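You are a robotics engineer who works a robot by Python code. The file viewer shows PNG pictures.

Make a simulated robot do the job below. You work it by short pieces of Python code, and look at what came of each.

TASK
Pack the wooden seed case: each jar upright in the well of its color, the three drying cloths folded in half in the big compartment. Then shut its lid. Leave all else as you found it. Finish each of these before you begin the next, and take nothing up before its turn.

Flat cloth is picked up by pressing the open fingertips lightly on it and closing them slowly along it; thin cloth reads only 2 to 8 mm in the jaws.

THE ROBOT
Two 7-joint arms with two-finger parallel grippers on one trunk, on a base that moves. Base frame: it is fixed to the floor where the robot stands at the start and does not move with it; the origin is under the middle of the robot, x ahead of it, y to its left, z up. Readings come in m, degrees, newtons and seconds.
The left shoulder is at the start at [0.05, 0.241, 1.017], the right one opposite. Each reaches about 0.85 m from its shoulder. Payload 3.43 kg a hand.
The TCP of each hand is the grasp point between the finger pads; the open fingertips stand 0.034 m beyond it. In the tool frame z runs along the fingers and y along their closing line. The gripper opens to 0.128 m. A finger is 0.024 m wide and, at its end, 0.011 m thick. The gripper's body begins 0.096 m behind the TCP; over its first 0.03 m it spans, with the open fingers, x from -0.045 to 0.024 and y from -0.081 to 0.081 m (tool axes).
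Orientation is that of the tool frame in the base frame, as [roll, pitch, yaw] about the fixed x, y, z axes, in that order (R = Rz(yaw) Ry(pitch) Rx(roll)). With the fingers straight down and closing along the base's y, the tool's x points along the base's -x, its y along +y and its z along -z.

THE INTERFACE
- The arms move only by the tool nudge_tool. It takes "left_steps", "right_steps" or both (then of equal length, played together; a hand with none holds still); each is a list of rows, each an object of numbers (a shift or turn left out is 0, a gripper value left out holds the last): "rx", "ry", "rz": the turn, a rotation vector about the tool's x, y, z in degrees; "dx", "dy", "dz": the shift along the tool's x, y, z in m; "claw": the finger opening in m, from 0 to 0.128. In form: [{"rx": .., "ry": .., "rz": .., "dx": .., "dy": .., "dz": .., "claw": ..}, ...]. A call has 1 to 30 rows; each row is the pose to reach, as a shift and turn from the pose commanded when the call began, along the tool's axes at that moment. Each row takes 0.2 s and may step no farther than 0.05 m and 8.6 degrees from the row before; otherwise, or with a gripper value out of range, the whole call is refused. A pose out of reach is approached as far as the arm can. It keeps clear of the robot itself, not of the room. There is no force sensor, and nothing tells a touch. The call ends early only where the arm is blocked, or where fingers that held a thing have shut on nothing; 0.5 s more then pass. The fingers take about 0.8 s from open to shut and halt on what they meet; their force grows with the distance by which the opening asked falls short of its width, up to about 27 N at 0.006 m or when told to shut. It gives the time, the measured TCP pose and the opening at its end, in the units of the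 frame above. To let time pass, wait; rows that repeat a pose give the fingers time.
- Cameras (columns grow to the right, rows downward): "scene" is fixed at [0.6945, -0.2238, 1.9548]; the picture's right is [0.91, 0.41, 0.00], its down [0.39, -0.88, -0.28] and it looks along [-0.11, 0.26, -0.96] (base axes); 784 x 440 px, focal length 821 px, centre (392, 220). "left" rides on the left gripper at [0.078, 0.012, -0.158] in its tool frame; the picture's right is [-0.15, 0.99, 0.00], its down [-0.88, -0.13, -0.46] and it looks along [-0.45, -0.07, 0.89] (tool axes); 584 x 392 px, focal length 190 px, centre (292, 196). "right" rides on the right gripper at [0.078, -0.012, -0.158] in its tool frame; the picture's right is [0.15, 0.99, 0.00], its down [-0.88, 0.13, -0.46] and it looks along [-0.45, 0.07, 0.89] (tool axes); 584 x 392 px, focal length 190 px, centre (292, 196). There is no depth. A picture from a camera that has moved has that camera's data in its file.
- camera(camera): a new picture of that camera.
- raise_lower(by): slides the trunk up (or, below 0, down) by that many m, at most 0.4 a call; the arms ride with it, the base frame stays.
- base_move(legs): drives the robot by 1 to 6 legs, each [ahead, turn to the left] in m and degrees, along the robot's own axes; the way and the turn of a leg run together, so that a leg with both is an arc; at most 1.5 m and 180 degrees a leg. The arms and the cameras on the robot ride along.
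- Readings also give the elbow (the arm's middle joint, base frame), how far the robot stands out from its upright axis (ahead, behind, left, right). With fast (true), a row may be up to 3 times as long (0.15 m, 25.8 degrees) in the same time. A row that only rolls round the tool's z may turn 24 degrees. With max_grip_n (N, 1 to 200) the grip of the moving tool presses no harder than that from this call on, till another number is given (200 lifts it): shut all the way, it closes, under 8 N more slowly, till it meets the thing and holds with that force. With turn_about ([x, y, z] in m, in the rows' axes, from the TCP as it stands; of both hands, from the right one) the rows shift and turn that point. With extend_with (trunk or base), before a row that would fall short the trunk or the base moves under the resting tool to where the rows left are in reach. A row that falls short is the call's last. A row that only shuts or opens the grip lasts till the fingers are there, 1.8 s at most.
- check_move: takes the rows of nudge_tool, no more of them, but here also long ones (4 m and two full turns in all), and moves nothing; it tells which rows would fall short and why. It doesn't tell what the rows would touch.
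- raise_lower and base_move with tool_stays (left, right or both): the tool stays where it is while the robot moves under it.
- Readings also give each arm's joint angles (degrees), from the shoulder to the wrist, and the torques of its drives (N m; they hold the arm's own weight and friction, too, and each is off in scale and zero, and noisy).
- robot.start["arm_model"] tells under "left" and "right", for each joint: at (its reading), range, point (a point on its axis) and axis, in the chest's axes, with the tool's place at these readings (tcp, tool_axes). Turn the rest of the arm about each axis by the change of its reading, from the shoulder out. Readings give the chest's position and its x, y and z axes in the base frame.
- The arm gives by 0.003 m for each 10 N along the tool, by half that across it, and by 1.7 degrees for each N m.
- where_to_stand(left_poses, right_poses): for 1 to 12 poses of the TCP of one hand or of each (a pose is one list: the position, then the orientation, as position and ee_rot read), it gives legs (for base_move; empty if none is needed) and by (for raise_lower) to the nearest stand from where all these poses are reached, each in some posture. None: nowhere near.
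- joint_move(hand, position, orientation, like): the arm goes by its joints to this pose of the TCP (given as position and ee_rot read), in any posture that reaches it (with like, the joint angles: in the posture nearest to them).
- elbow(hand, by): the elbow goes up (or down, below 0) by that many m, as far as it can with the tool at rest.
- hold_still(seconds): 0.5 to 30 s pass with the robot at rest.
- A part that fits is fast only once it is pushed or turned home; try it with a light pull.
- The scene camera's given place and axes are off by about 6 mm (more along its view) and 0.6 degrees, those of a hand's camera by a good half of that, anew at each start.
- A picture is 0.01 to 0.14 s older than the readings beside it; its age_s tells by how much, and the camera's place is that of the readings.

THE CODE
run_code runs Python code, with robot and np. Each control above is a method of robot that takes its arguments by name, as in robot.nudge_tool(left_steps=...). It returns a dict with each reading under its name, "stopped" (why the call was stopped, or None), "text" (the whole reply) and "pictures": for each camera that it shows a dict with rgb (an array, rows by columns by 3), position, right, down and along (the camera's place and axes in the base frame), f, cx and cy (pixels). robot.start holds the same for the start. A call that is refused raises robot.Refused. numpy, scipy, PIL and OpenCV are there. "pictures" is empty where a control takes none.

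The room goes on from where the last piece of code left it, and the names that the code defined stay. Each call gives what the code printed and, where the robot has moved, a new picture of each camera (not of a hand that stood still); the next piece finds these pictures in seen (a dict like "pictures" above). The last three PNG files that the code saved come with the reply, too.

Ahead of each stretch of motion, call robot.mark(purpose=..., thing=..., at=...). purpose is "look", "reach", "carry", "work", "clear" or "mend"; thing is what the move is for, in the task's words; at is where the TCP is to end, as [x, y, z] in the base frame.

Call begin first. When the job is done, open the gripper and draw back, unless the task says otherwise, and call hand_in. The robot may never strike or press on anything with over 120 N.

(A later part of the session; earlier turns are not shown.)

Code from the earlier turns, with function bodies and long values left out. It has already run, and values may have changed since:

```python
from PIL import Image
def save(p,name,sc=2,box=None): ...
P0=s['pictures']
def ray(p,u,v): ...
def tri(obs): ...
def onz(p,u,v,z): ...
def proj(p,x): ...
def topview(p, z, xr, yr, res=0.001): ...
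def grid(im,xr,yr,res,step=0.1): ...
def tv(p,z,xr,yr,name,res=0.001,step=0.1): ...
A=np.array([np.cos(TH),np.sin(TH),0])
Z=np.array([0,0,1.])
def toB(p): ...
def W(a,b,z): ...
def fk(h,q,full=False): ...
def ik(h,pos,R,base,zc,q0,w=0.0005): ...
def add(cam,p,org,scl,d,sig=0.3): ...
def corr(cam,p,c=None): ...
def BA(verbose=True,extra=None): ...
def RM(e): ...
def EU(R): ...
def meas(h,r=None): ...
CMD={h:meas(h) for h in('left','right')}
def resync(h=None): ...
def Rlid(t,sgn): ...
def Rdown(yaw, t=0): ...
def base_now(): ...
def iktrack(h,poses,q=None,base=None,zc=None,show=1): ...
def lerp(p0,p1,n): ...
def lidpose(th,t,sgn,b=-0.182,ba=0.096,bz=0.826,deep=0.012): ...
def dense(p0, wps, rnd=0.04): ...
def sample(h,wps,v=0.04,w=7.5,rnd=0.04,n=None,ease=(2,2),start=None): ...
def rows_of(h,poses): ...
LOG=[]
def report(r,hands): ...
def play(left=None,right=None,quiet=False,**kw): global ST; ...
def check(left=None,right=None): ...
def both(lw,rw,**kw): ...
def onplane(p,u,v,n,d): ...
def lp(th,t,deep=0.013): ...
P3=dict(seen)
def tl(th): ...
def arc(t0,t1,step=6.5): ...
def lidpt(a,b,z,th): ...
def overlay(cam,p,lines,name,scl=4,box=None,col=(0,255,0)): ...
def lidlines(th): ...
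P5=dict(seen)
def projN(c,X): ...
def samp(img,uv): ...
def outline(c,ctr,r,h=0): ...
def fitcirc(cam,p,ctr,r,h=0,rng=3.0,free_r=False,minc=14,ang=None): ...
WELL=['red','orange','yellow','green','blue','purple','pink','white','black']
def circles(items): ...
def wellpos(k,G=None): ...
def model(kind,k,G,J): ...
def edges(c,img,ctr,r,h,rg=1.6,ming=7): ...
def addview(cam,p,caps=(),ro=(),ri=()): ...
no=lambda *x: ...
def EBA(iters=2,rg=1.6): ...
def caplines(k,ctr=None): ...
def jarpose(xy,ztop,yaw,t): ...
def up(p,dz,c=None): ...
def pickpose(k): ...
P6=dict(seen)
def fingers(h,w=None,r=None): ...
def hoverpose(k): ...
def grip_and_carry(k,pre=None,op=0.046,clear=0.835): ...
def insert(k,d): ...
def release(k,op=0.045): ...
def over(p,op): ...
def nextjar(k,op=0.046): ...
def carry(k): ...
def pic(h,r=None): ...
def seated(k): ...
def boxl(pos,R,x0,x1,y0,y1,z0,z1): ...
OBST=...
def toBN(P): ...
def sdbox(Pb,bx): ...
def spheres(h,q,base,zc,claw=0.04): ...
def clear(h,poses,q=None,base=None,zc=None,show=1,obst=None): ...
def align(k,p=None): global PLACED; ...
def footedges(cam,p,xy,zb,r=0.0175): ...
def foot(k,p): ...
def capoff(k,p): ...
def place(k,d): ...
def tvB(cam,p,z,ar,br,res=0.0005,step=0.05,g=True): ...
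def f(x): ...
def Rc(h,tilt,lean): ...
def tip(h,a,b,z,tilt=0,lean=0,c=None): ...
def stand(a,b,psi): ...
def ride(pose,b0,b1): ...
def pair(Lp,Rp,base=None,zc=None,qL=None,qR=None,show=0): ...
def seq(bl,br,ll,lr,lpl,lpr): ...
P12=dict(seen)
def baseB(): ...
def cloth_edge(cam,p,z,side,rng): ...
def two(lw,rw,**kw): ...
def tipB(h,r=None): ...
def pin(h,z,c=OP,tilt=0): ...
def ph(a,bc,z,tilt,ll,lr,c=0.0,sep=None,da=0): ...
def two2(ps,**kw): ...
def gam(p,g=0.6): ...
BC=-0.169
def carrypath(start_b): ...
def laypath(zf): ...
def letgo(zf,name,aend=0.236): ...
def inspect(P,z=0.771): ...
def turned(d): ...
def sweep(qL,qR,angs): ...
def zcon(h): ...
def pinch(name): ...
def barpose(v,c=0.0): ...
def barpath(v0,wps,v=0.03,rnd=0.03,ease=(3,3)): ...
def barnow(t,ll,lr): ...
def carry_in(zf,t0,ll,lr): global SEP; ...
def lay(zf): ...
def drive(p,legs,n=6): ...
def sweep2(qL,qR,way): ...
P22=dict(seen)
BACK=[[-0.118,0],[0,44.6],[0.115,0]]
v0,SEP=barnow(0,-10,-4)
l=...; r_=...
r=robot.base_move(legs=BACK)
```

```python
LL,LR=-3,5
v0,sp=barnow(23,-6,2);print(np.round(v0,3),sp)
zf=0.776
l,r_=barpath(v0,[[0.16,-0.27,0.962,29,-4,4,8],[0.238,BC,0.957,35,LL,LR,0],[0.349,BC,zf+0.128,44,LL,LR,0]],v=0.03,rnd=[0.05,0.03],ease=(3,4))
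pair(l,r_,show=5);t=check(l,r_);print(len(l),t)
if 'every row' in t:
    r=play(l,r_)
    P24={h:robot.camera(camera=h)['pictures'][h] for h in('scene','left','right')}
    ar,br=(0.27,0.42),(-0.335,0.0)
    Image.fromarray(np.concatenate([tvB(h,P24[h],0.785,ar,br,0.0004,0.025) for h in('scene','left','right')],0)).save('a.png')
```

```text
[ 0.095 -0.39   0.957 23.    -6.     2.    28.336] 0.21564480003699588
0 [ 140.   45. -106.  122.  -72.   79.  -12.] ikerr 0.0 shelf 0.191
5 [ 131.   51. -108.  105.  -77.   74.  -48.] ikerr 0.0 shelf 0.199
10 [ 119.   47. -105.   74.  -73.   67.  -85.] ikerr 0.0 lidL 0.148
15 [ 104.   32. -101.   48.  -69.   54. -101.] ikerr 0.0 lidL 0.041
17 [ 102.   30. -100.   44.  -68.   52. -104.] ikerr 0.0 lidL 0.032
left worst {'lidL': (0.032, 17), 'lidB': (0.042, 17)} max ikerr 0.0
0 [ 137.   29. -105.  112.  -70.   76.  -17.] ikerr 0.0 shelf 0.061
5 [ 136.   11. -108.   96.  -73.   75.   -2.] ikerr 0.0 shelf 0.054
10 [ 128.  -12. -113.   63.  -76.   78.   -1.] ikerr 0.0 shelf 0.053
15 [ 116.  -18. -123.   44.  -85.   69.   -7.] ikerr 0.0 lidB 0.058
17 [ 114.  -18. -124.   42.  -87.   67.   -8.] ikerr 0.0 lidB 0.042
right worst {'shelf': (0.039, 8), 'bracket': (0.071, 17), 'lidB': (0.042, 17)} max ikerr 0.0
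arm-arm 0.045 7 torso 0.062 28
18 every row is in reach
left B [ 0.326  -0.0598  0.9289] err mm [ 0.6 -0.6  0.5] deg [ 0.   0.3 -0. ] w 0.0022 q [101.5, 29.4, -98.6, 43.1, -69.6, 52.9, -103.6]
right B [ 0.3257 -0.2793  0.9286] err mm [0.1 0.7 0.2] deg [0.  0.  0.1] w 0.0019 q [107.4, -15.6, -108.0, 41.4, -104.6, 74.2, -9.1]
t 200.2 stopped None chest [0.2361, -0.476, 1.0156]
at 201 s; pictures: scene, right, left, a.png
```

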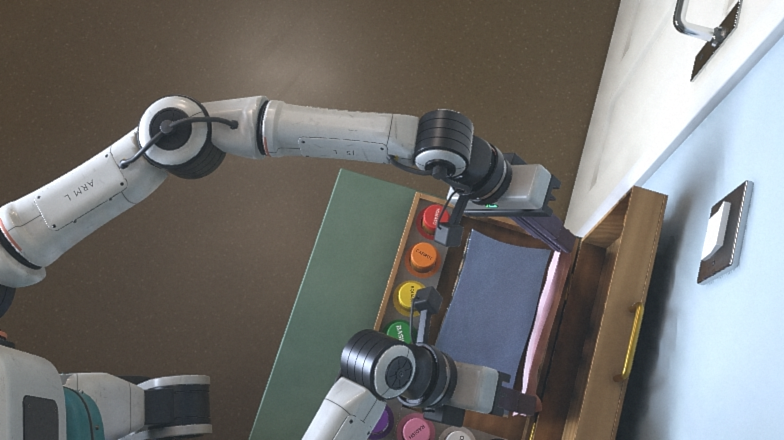

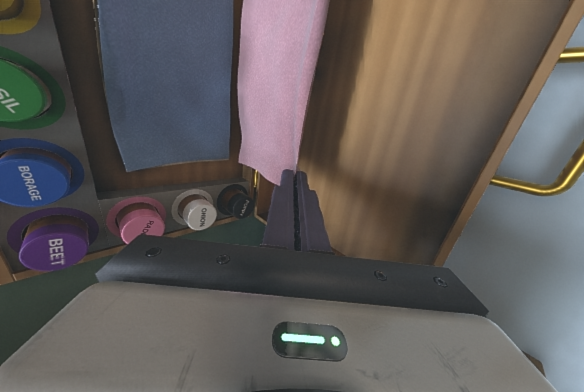

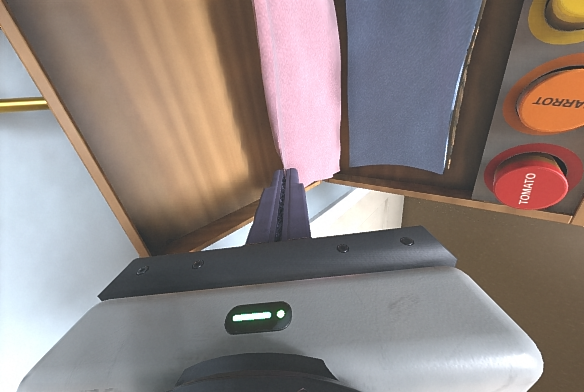

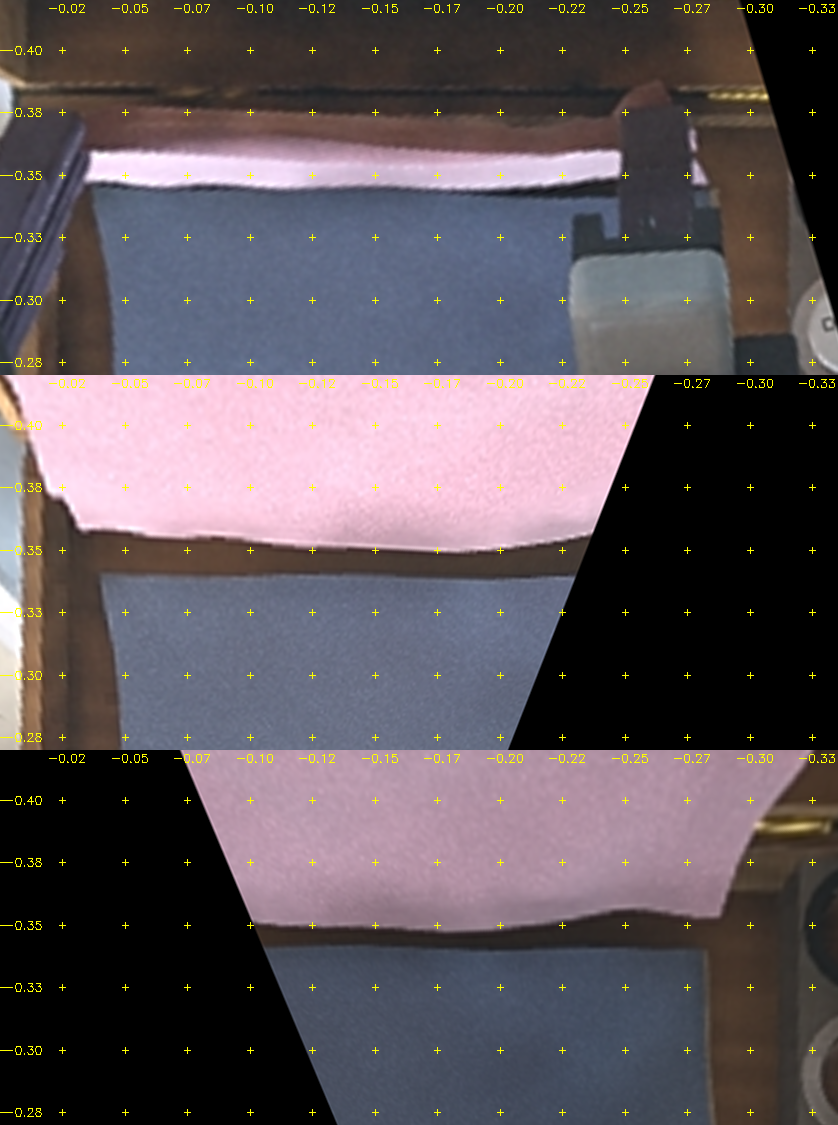

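```python
v0,sp=barnow(44,LL,LR)
l,r_=barpath(v0,[[0.346,BC,zf+0.114,43,LL,LR,0],[0.334,BC,zf+0.103,41,LL,LR,0],[0.310,BC,zf+0.085,37,LL,LR+1,0],[0.278,BC,zf+0.056,29,LL,LR+2,0],[0.250,BC,zf+0.028,22,LL,LR+3,0],[0.236,BC,zf+0.011,17,LL+1,LR+4,0]],v=0.014,rnd=0.01,ease=(2,2))
pair(l,r_);t=check(l,r_);print(len(l),t)
if 'every row' in t: r=play(l,r_)
```

```text
left worst {'lidL': (0.032, 0), 'lidB': (0.043, 0)} max ikerr 0.0
right worst {'shelf': (0.054, 0), 'bracket': (0.071, 0), 'lidB': (0.043, 0)} max ikerr 0.0
arm-arm 0.045 1 torso 0.096 13
13 every row is in reach
left B [ 0.2264 -0.0609  0.8193] err mm [ 0.4 -1.  -0.2] deg [0.  0.  0.2] w 0.0022 q [101.0, 31.9, -109.0, 50.3, -70.5, 69.4, -96.9]
right B [ 0.2263 -0.2815  0.8189] err mm [ 0.   0.9 -0.2] deg [ 0.1 -0.2 -0.1] w 0.0019 q [98.8, -8.5, -100.1, 54.1, -92.7, 75.3, -4.9]
t 204.6 stopped None chest [0.2361, -0.4761, 1.0147]
at 205 s; pictures: scene, right, left
```

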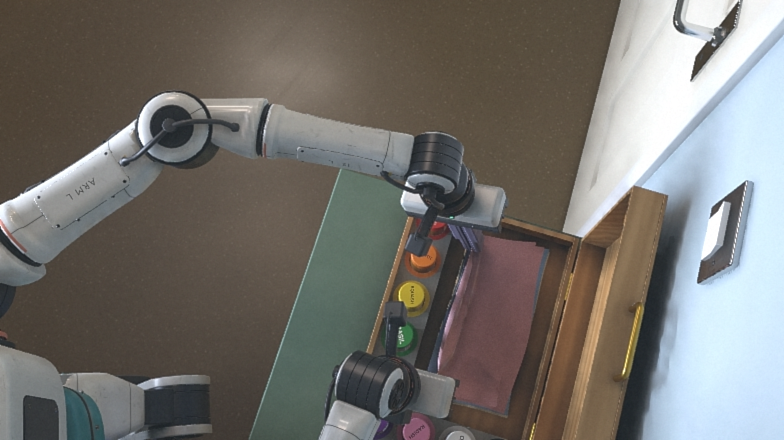

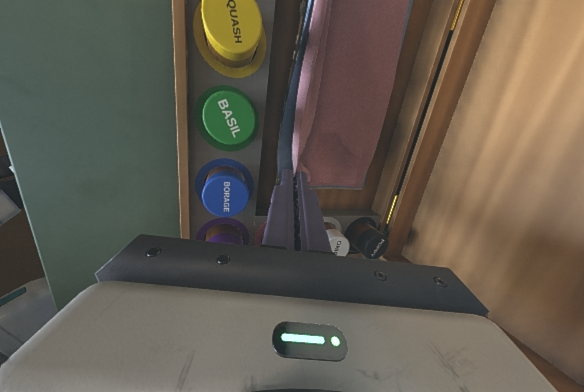

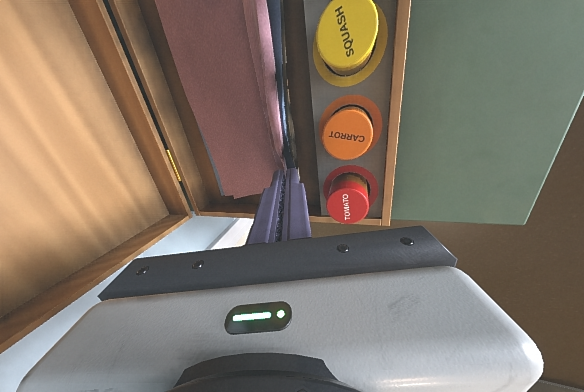

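```python
r=letgo(0.776,"pink drying cloth")
P25={h:robot.camera(camera=h)['pictures'][h] for h in('scene','left','right')}
inspect(P25,0.780)
Image.fromarray(np.concatenate([np.array(Image.fromarray(gam(P25[h],0.75)).crop(bx).resize((840,1400),Image.LANCZOS)) for h,bx in(('left',(190,0,310,200)),('right',(265,0,385,200)))],1)).save('b.png')
```

```text
left worst {} max ikerr 0.0
right worst {'shelf': (0.059, 3)} max ikerr 0.0
arm-arm 0.06 0 torso 0.108 13
every row is in reach
left B [ 0.2103 -0.0599  0.8871] err mm [-0.6 -0.2 -0. ] deg [-0.1 -0.1 -0.2] w 0.0241 q [108.0, 36.3, -107.1, 56.2, -70.9, 74.0, -95.1]
right B [ 0.2116 -0.2824  0.8866] err mm [ 0.4  0.6 -0.1] deg [-0.1 -0.1  0.1] w 0.0241 q [105.7, -7.4, -96.6, 58.0, -90.7, 80.1, -3.4]
t 207.3 stopped None chest [0.236, -0.476, 1.0147]
at 207 s; pictures: scene, right, left, a.png, b.png
```

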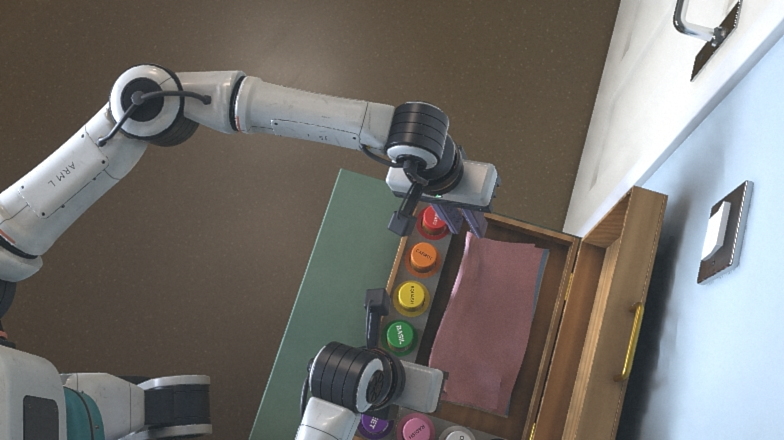

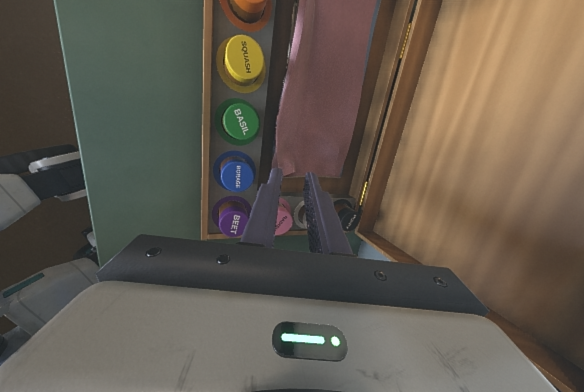

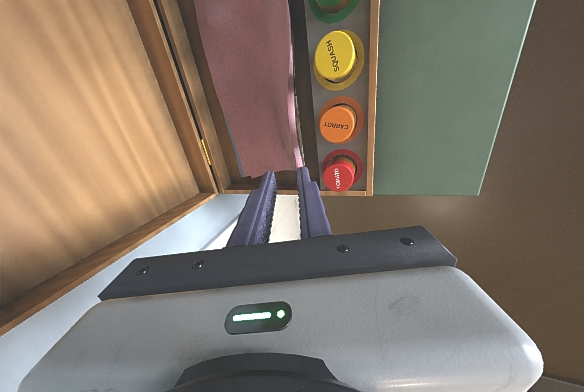

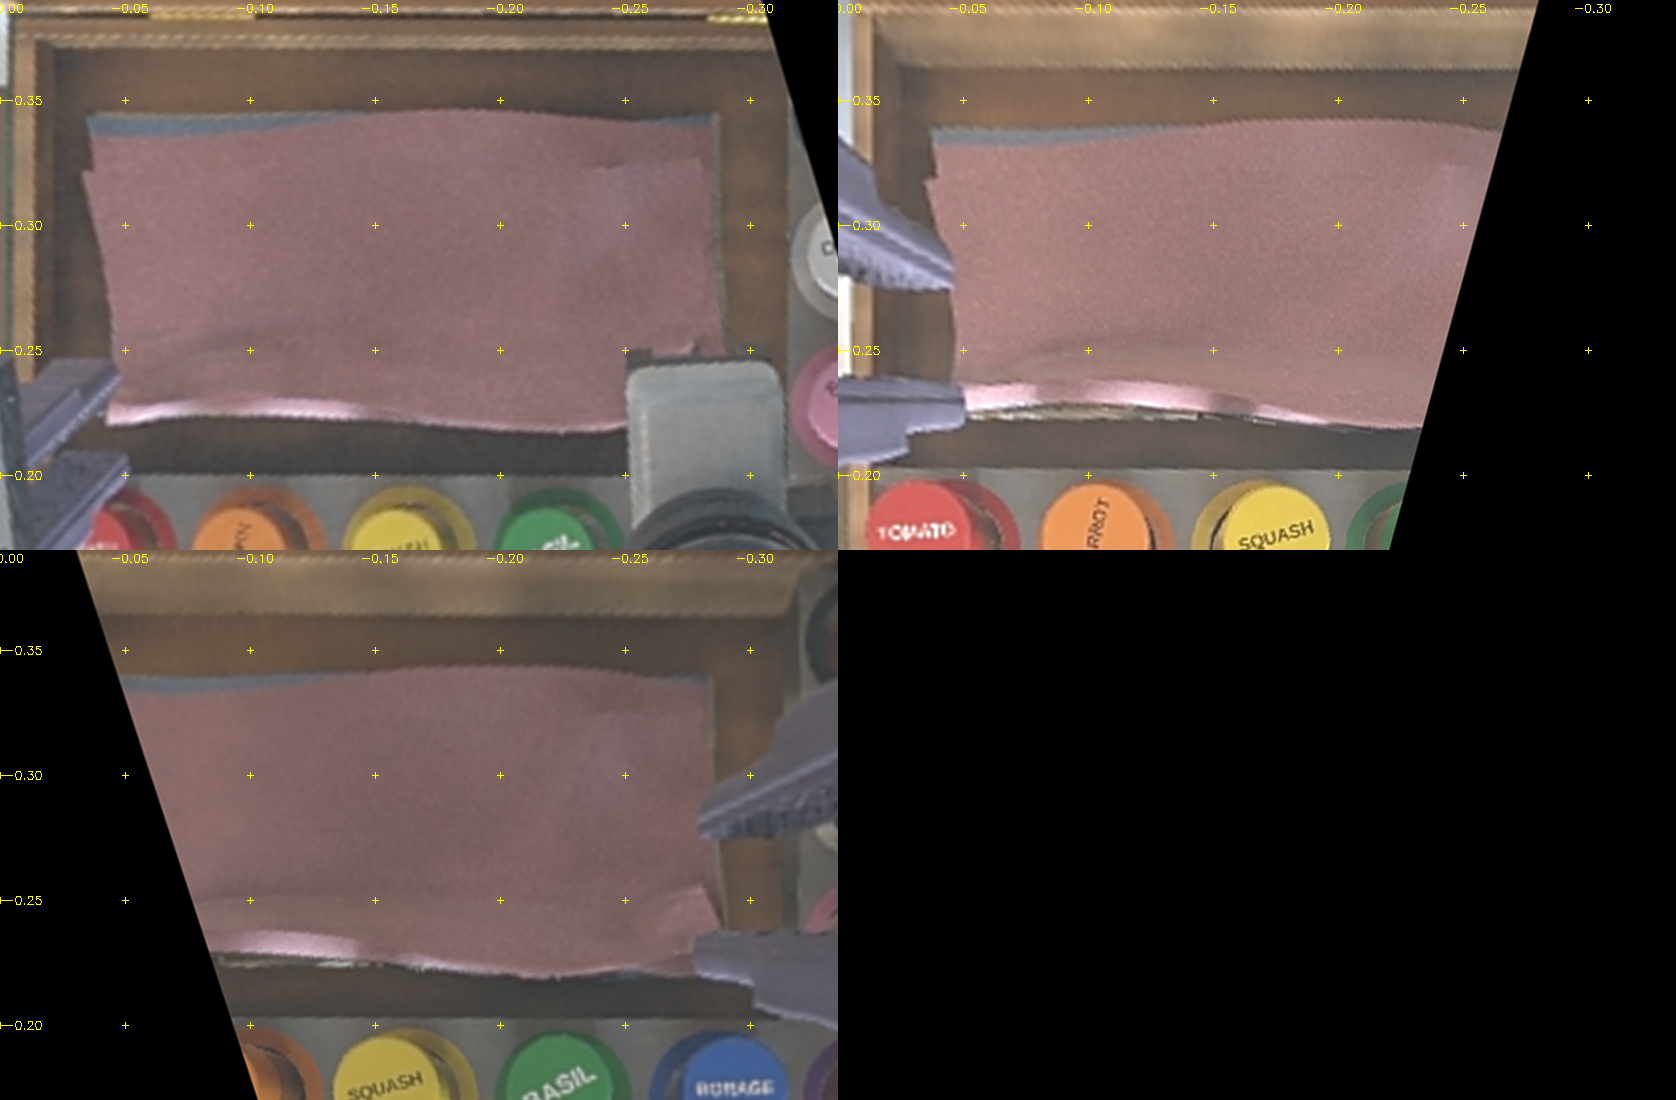

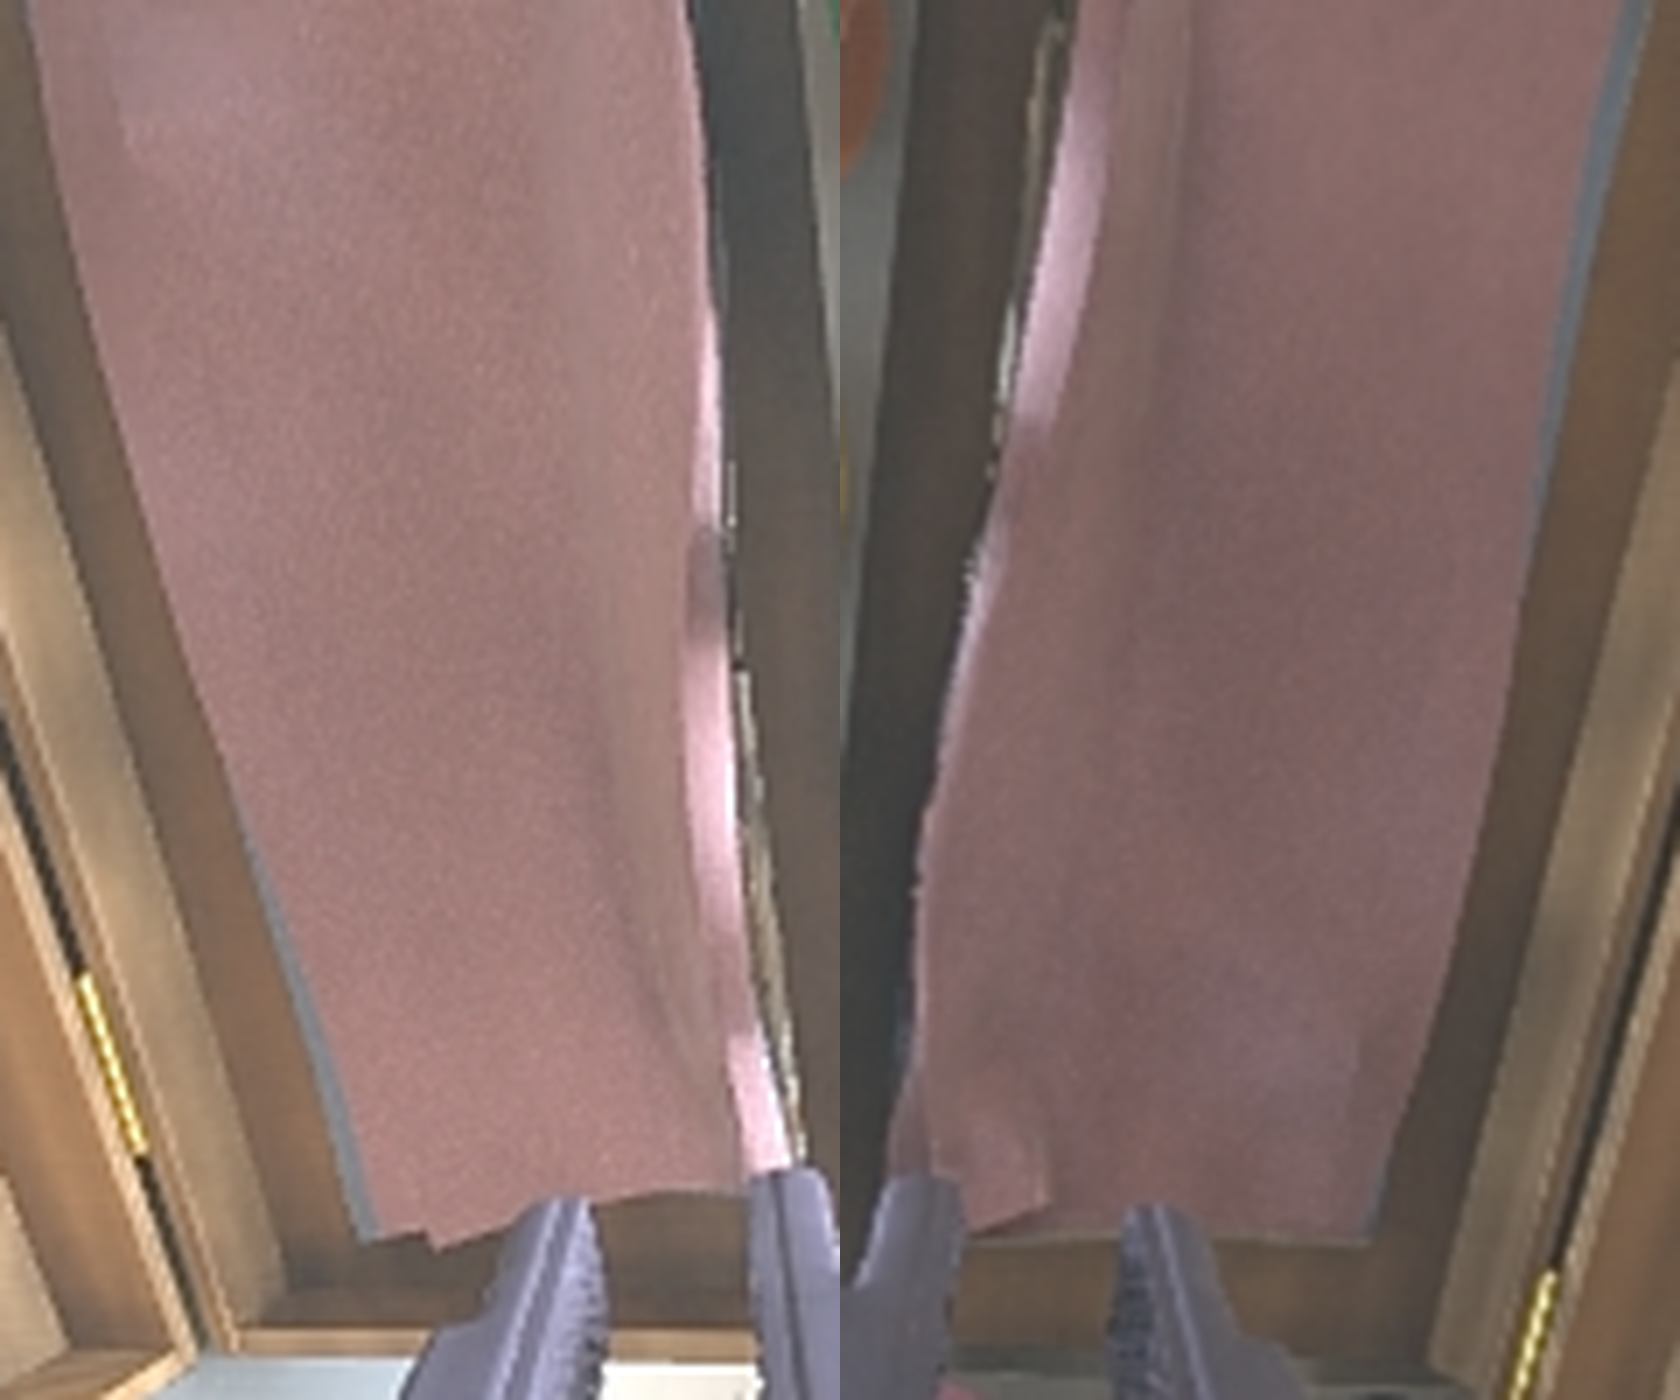

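```python
def lidlines2(th,bz=0.827,ba=0.0965):
    f=lambda a,b,z:lidpt(a,b,z,th)
    return [[f(.131,-.010,.837),f(.131,-.379,.837)],[f(.131,-.010,.837),f(.131,-.010,.794),f(.131,-.379,.794)],
      [f(.131,-.155,bz),f(ba,-.155,bz),f(ba,-.233,bz),f(.131,-.233,bz)]]
overlay('scene',P25['scene'],lidlines2(92),'a.png',5,(560,170,700,440))
overlay('right',P24['right'],lidlines2(92),'b.png',6,(440,0,584,270))
overlay('left',P5['left'],lidlines2(92)+fingers('left',r=[x for x in LOG if abs(x['t']-14.4)<0.05][0]),'c.png',7,(230,90,350,250))
print(np.abs(P25['scene']['rgb'][180:400,600:680].astype(int)-P6['scene']['rgb'][180:400,600:680]).mean())
```

```text
12.926837121212122
at 207 s; pictures: a.png, b.png, c.png
```

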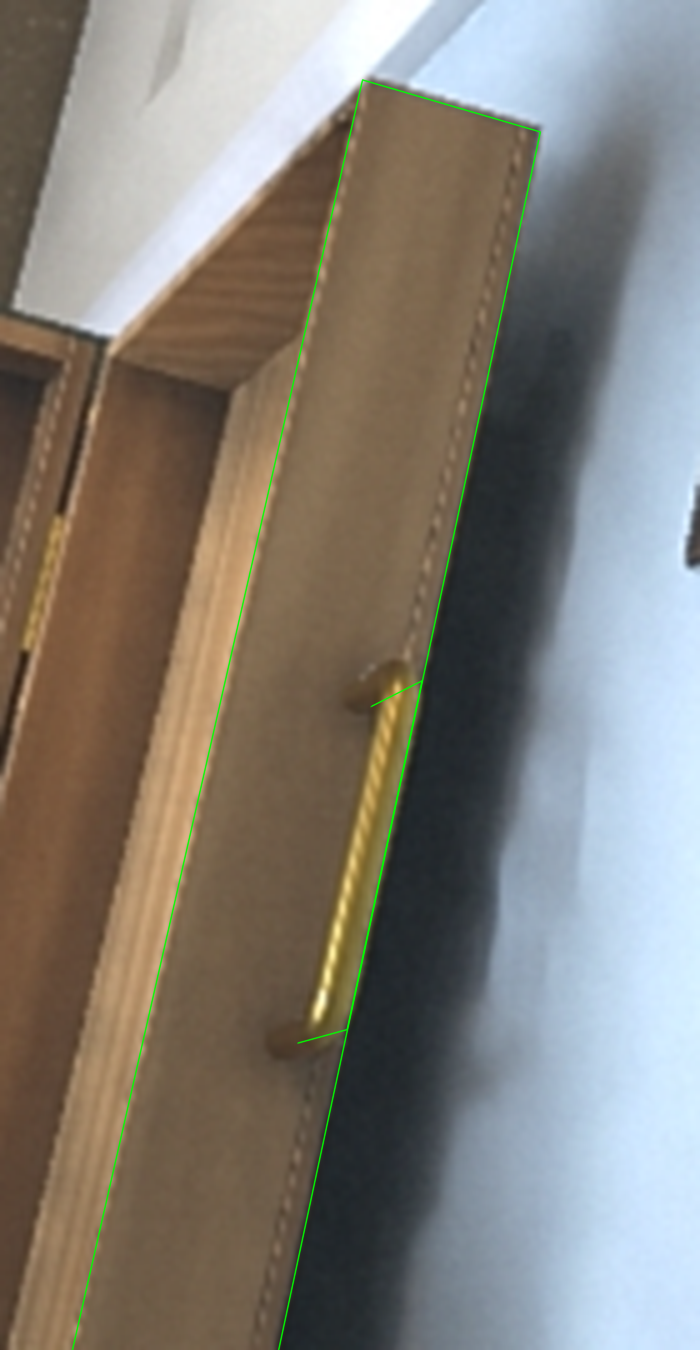

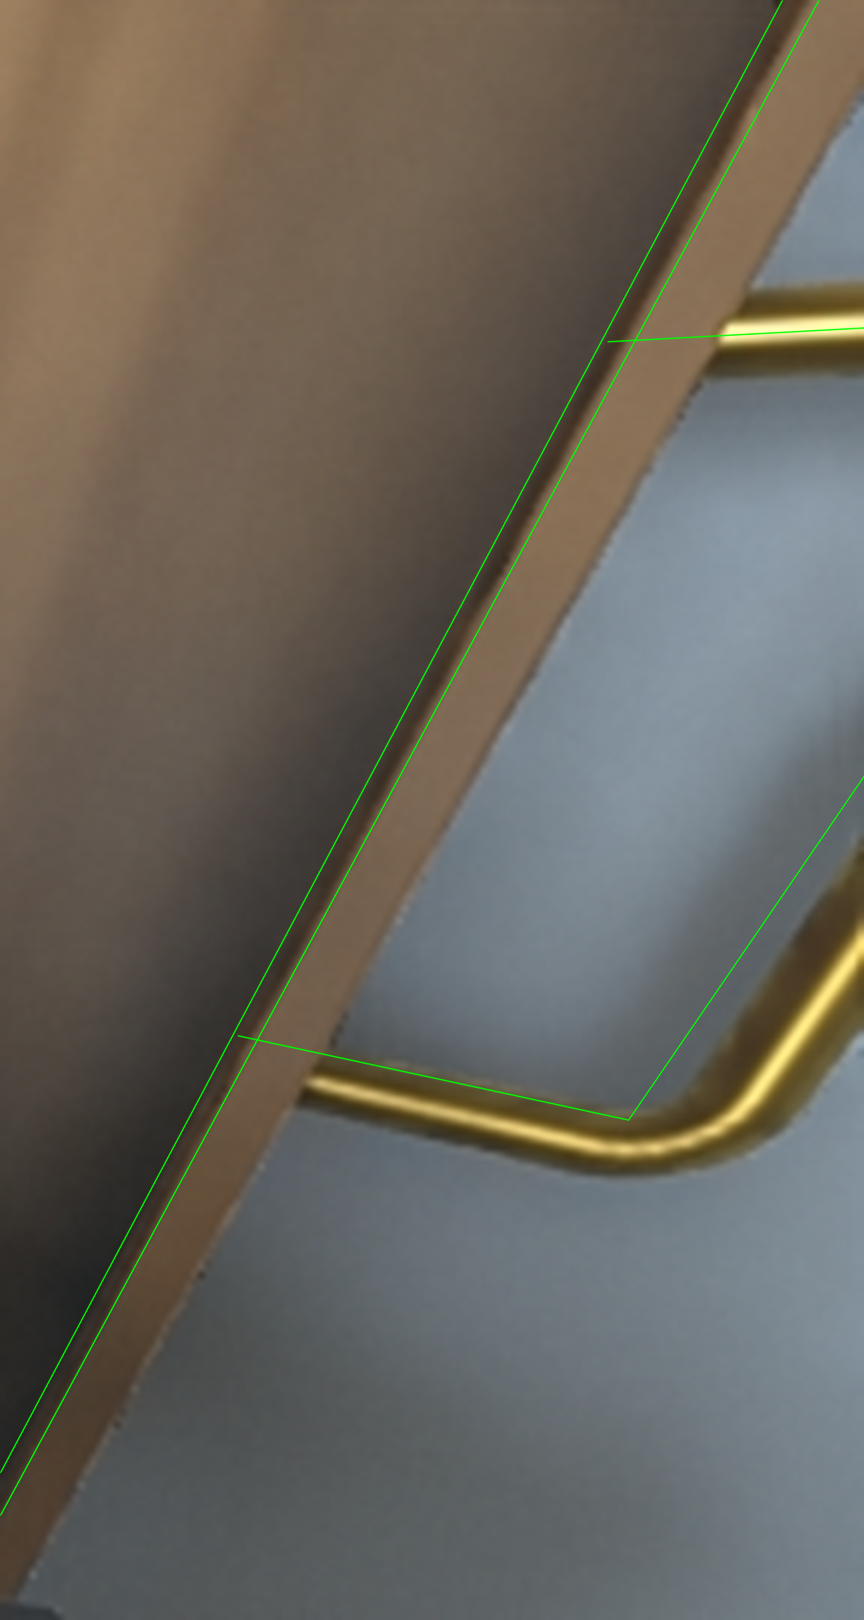

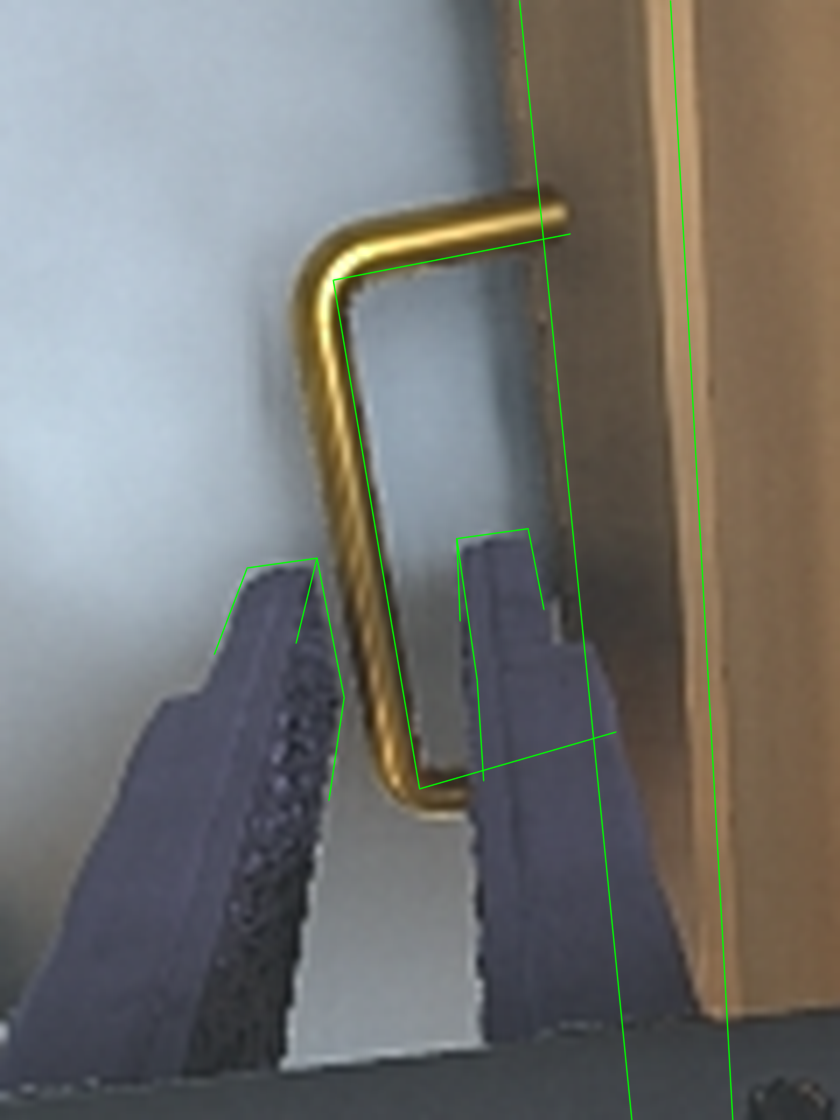

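```python
def planeof(cam,p,uv1,uv2):
    c=corr(cam,p);o,d1=ray(c,*uv1);_,d2=ray(c,*uv2);dm=(d1+d2)/2
    o=toB(o);dd=np.array([dm@A,dm[2]]);dd/=np.linalg.norm(dd);return np.array([o[0],o[2]]),dd
Ls=[planeof('scene',P25['scene'],(560+387/5,170+740/5),(560+329/5,170+1000/5)),planeof('right',P24['right'],(440+850/6,965/6),(440+790/6,1050/6)),planeof('left',P5['left'],(230+326/7,90+400/7),(230+378/7,90+700/7))]
M=sum(np.eye(2)-np.outer(d,d) for o,d in Ls);bar=np.linalg.solve(M,sum((np.eye(2)-np.outer(d,d))@o for o,d in Ls));print('bar open',bar,[round(float(np.cross(np.r_[bar-o,0],np.r_[d,0])[2]),4) for o,d in Ls])
c_,s_=np.cos(np.radians(92)),np.sin(np.radians(92));Rm=np.array([[c_,s_],[-s_,c_]]);bar0=np.array([0.0965,0.8235])
H=np.linalg.solve(np.eye(2)-Rm,bar-Rm@bar0);print('hinge',H)
```

```text
bar open [0.4156 1.0808] [0.0, 0.0, -0.0]
hinge [0.3803 0.7981]
at 207 s; pictures: none, as the robot has not moved
```

```python
HA,HZ=0.3805,0.7975
r0=bar0-[HA,HZ];r1=bar-[HA,HZ];TH1=np.degrees(np.arctan2(r0[1],r0[0])-np.arctan2(r1[1],r1[0]));print(TH1,np.linalg.norm(r0),np.linalg.norm(r1))
def lp(th,t,deep=0.013): return lidpose(th,t,-1,b=-0.190,ba=bar0[0],bz=bar0[1],deep=deep)
g=lp(TH1,tl(TH1));pre=(g[0]-g[1][:,2]*0.06,g[1],0.024)
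l=sample('left',[pre,g+(0.024,)],v=0.035,rnd=0.025,ease=(3,4))
rp=tip('right',0.09,-0.62,0.87,14,4,0.06)
r_=sample('right',[rp],ease=(2,3));r_+= [r_[-1]]*(len(l)-len(r_))
OB2={k:v for k,v in OBST.items()}
qL,qR=pair(l,r_,show=4);t=check(l,r_);print(len(l),t)
full=[lp(th,tl(th))+(0.0,) for th in arc(TH1,0)]
clear('left',full,q=qL,show=5,obst={k:OBST[k] for k in('shelf','wall','bracket')});t2=check(l[-1:]+full,[rp]);print(t2)
```

```text
91.83420646357918 0.285187657516941 0.2854793364709288
0 [ 109.   36. -107.   57.  -71.   73.  -94.] ikerr 0.0 lidL 0.136
4 [ 114.   39. -104.   69.  -77.   59.  -82.] ikerr 0.0 lidT 0.107
8 [ 118.   35. -103.   75.  -91.   41.  -65.] ikerr 0.0 lidT 0.04
12 [ 113.   24. -102.   60.  -95.   32.  -65.] ikerr 0.0 lidT 0.01
13 [ 112.   23. -101.   58.  -94.   32.  -66.] ikerr 0.0 lidT 0.008
left worst {'wall': (0.017, 13), 'lidT': (0.008, 13), 'lidB': (0.008, 13)} max ikerr 0.0
0 [106.  -5. -97.  63. -91.  80.  -1.] ikerr 0.0 shelf 0.06
4 [111.  18. -96. 101. -88.  84.  14.] ikerr 0.0 shelf 0.029
8 [117.  41. -93. 129. -81.  89.  20.] ikerr 0.0 shelf 0.042
12 [119.  50. -91. 138. -76.  92.  19.] ikerr 0.0 shelf 0.06
13 [119.  50. -91. 138. -76.  92.  19.] ikerr 0.0 shelf 0.06
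right worst {'shelf': (0.028, 5)} max ikerr 0.0
arm-arm 0.067 0 torso 0.087 26
14 every row is in reach
0 [ 113.   24. -101.   61.  -94.   33.  -65.] ikerr 0.0 wall 0.025
5 [ 124.   42. -104.   90.  -90.   51.  -59.] ikerr 0.0 shelf 0.142
10 [ 127.   56. -108.  110.  -88.   62.  -55.] ikerr 0.0 shelf 0.199
15 [ 118.   58. -114.  117.  -92.   62.  -53.] ikerr 0.0 shelf 0.247
16 [ 117.   57. -115.  116.  -93.   62.  -53.] ikerr 0.0 shelf 0.251
left worst {'wall': (0.025, 0)} max ikerr 0.0
every row is in reach
at 207 s; pictures: scene
```

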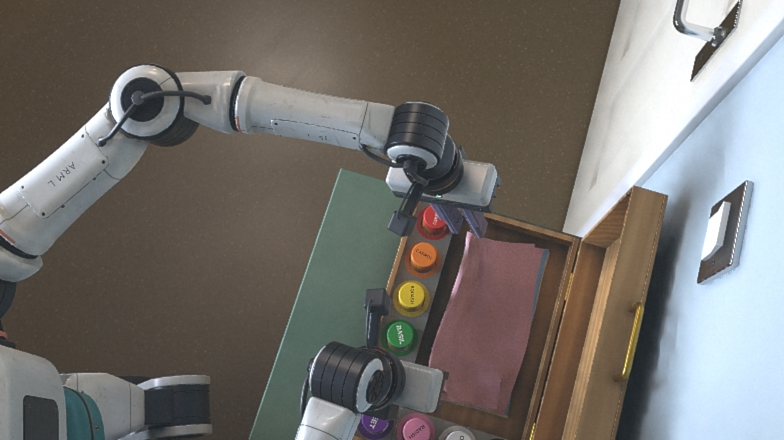

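```python
rp=tip('right',0.085,-0.58,0.865,14,4,0.06)
r_=sample('right',[tip('right',0.14,-0.37,0.862,18,7,0.04),rp],ease=(2,3),rnd=0.05,n=12);r_+=[r_[-1]]*(len(l)-len(r_))
pair(l,r_);t=check(l,r_);print(t)
if 'every row' in t:
    robot.mark(purpose="reach",thing="handle of the case's lid",at=list(g[0]))
    r=play(l+[g+(0.0,)],r_+[r_[-1]],max_grip_n=15)
```

```text
left worst {'wall': (0.017, 13), 'lidT': (0.008, 13), 'lidB': (0.008, 13)} max ikerr 0.0
right worst {'shelf': (0.032, 7)} max ikerr 0.0
arm-arm 0.064 0 torso 0.098 26
every row is in reach
left B [ 0.3952 -0.1903  1.0874] err mm [-0.8 -0.4 -0.6] deg [ 0.4  0.2 -0.3] w 0.0078 q [112.6, 22.9, -102.5, 58.5, -92.8, 31.4, -66.7]
right B [ 0.0773 -0.5824  0.898 ] err mm [0.5 0.1 0.1] deg [ 0.1 -0.1  0.2] w 0.0607 q [114.9, 41.3, -89.0, 133.8, -78.9, 91.8, 24.0]
t 211.8 stopped None chest [0.2361, -0.476, 1.0155]
at 212 s; pictures: scene, right, left
```

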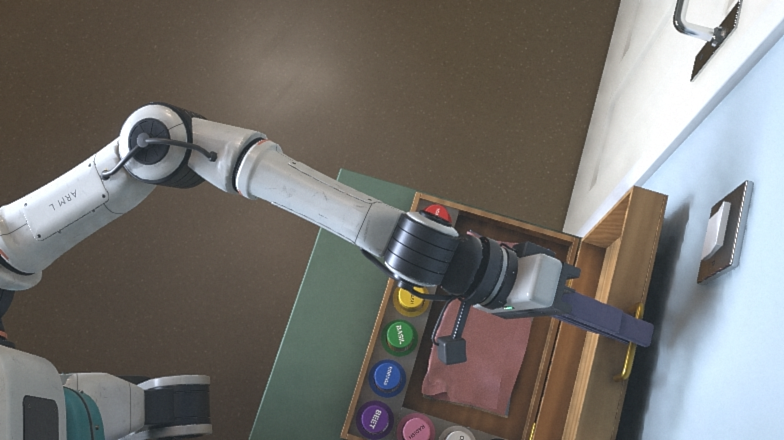

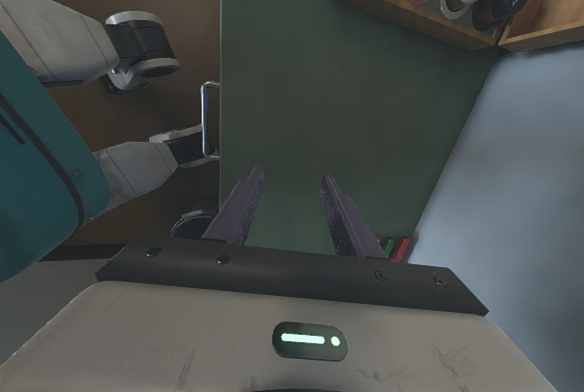

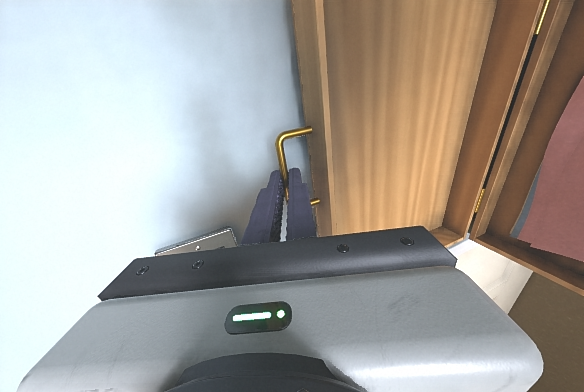

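```python
ls=sum([caplines(k,wellpos(k)+Z*0.031) for k in WELL],[])
overlay('left',P12['left'],ls,'a.png',4,(0,0,320,250))
overlay('right',P12['right'],ls,'b.png',5,(310,0,584,170))
overlay('scene',P22['scene'],ls,'c.png',4,(335,185,585,440))
```

```text
at 212 s; pictures: a.png, b.png, c.png
```

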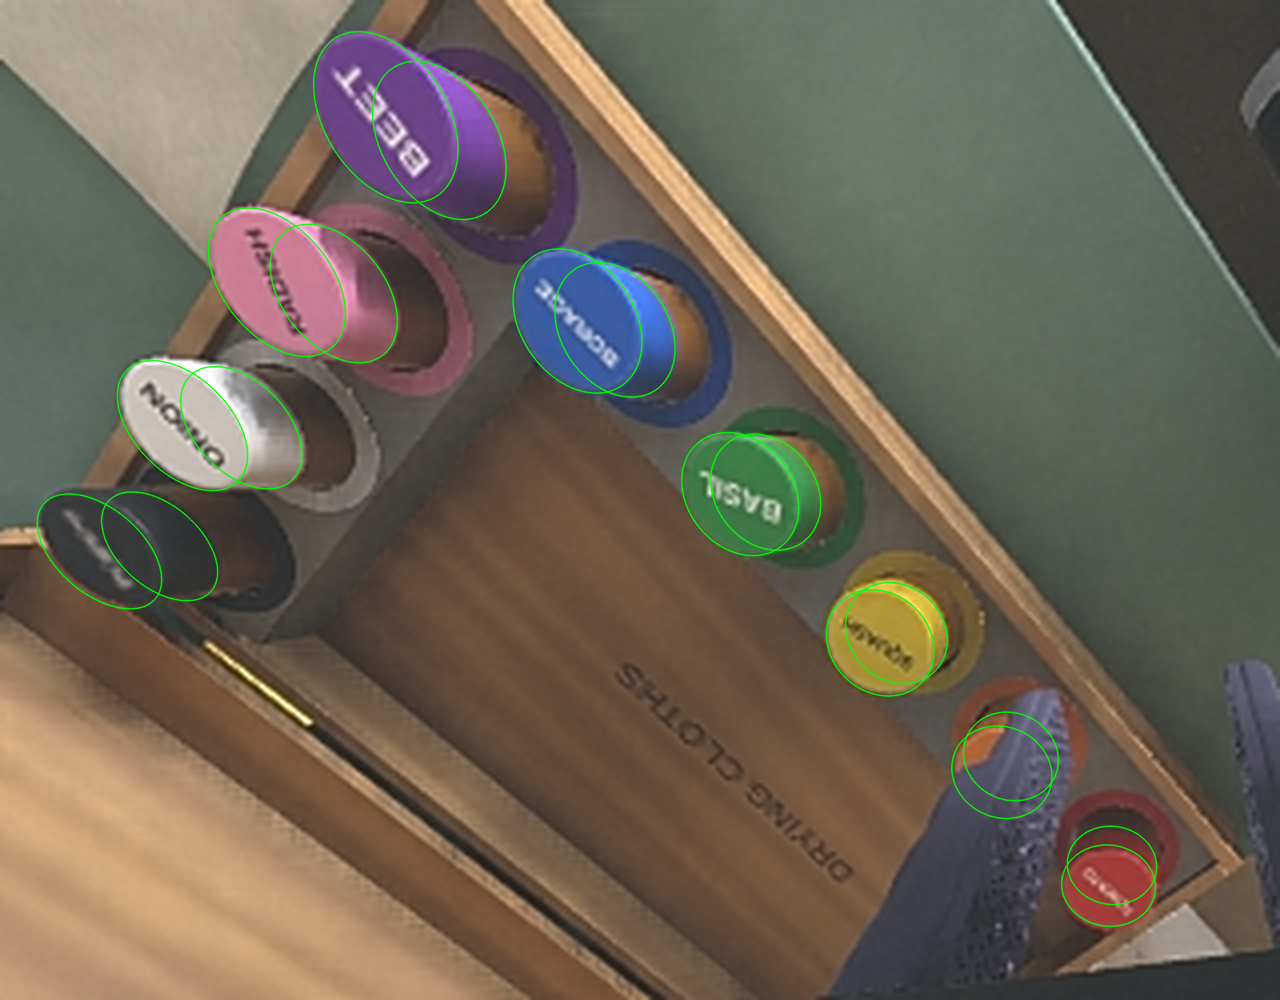

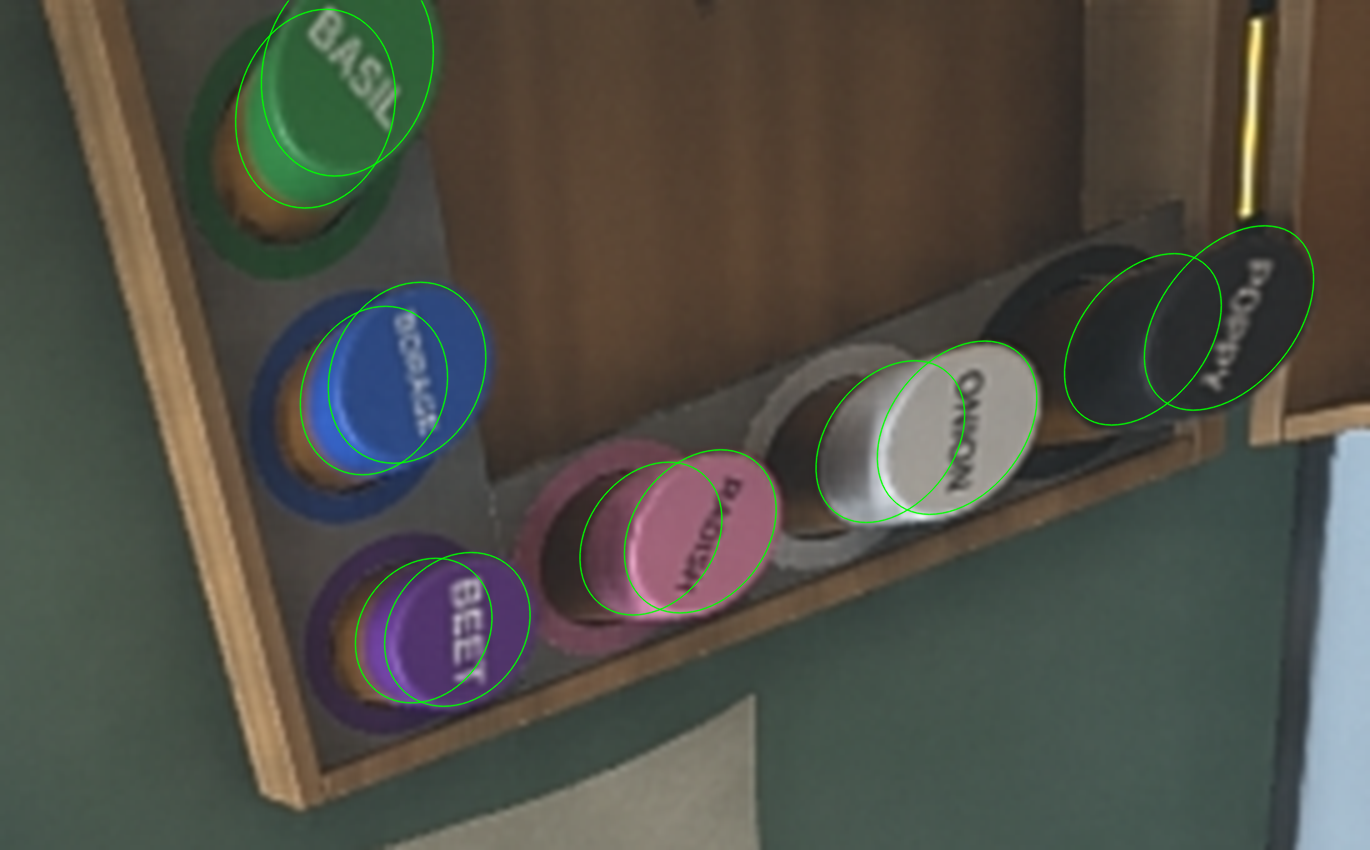

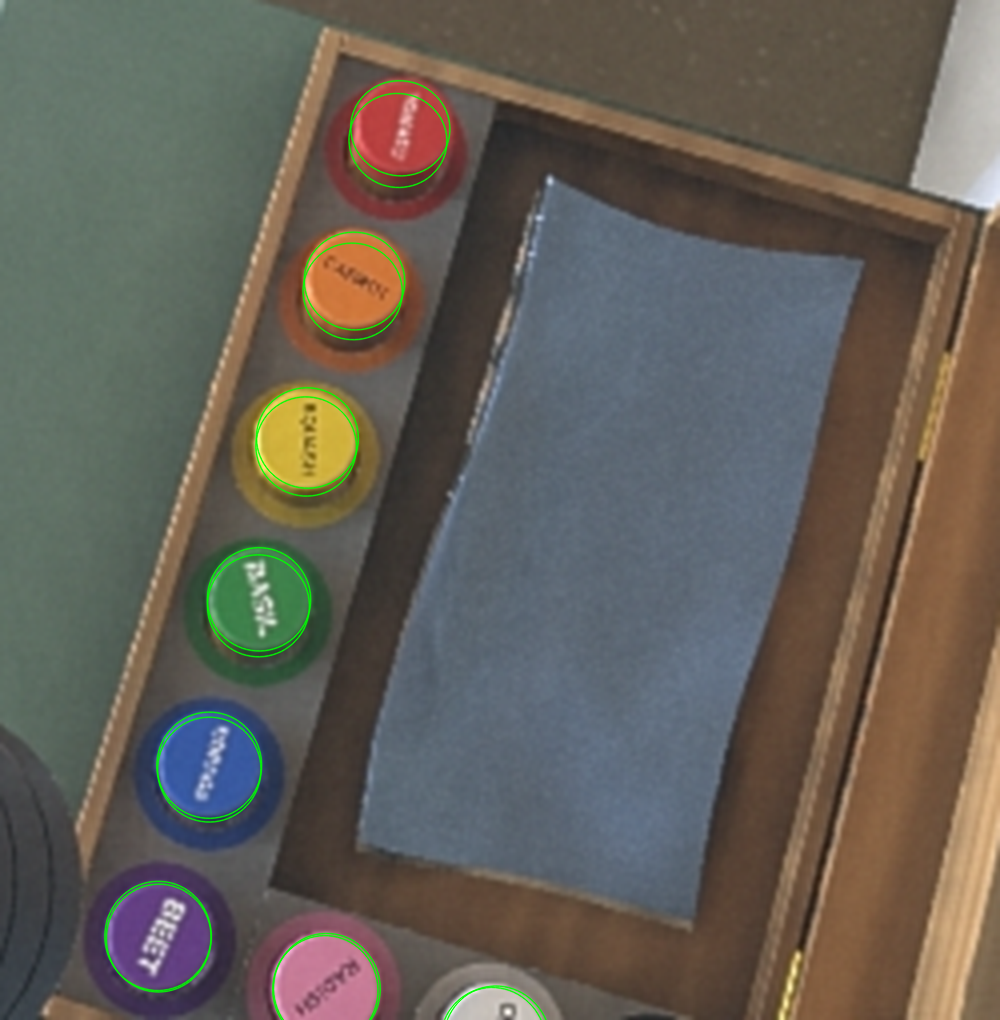

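```python
ths=[TH1-2,TH1-6]+list(np.linspace(TH1-12,14,11))+[9,5,2.5,0.8,-0.2]
tr=[lp(th,tl(max(th,0)))+(0.0,) for th in ths]
robot.mark(purpose="work",thing="lid of the seed case (shut it)",at=list(tr[-1][0]))
r=play(tr);print(r['left_joint torques'])
```

```text
left B [ 0.086  -0.1891  0.845 ] err mm [-1.7  0.7  3.5] deg [-0.  -0.5  0.3] w 0.0078 q [120.3, 57.4, -118.2, 116.7, -92.0, 60.1, -52.5]
t 215.7 stopped None chest [0.2358, -0.476, 1.0157]
[11.87, -6.15, 4.47, 1.55, 1.37, -0.28, -0.08]
at 216 s; pictures: scene, left
```

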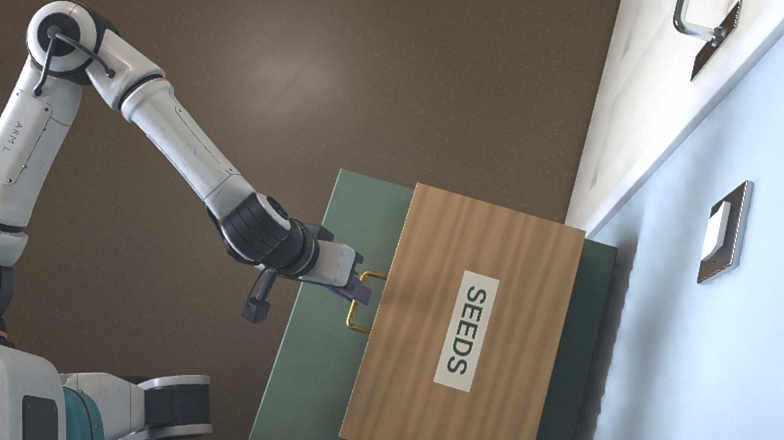

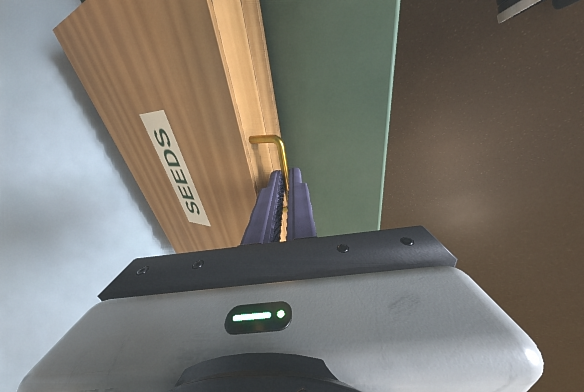

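```python
P26=dict(seen)
bx=(395,165,455,225);bx2=(320,390,380,440)
f=lambda p,b:np.array(Image.fromarray(p['rgb']).crop(b).resize((600,int(600*(b[3]-b[1])/60)),Image.LANCZOS))
Image.fromarray(np.concatenate([np.concatenate([f(P0['scene'],b),f(P26['scene'],b)],1) for b in(bx,bx2)],0)).save('a.png')
Image.fromarray(np.concatenate([np.array(Image.fromarray(p['rgb']).crop((195,0,315,180)).resize((720,1080),Image.LANCZOS)) for p in(P3['left'],P26['left'])],1)).save('b.png')
```

```text
at 216 s; pictures: a.png, b.png
```

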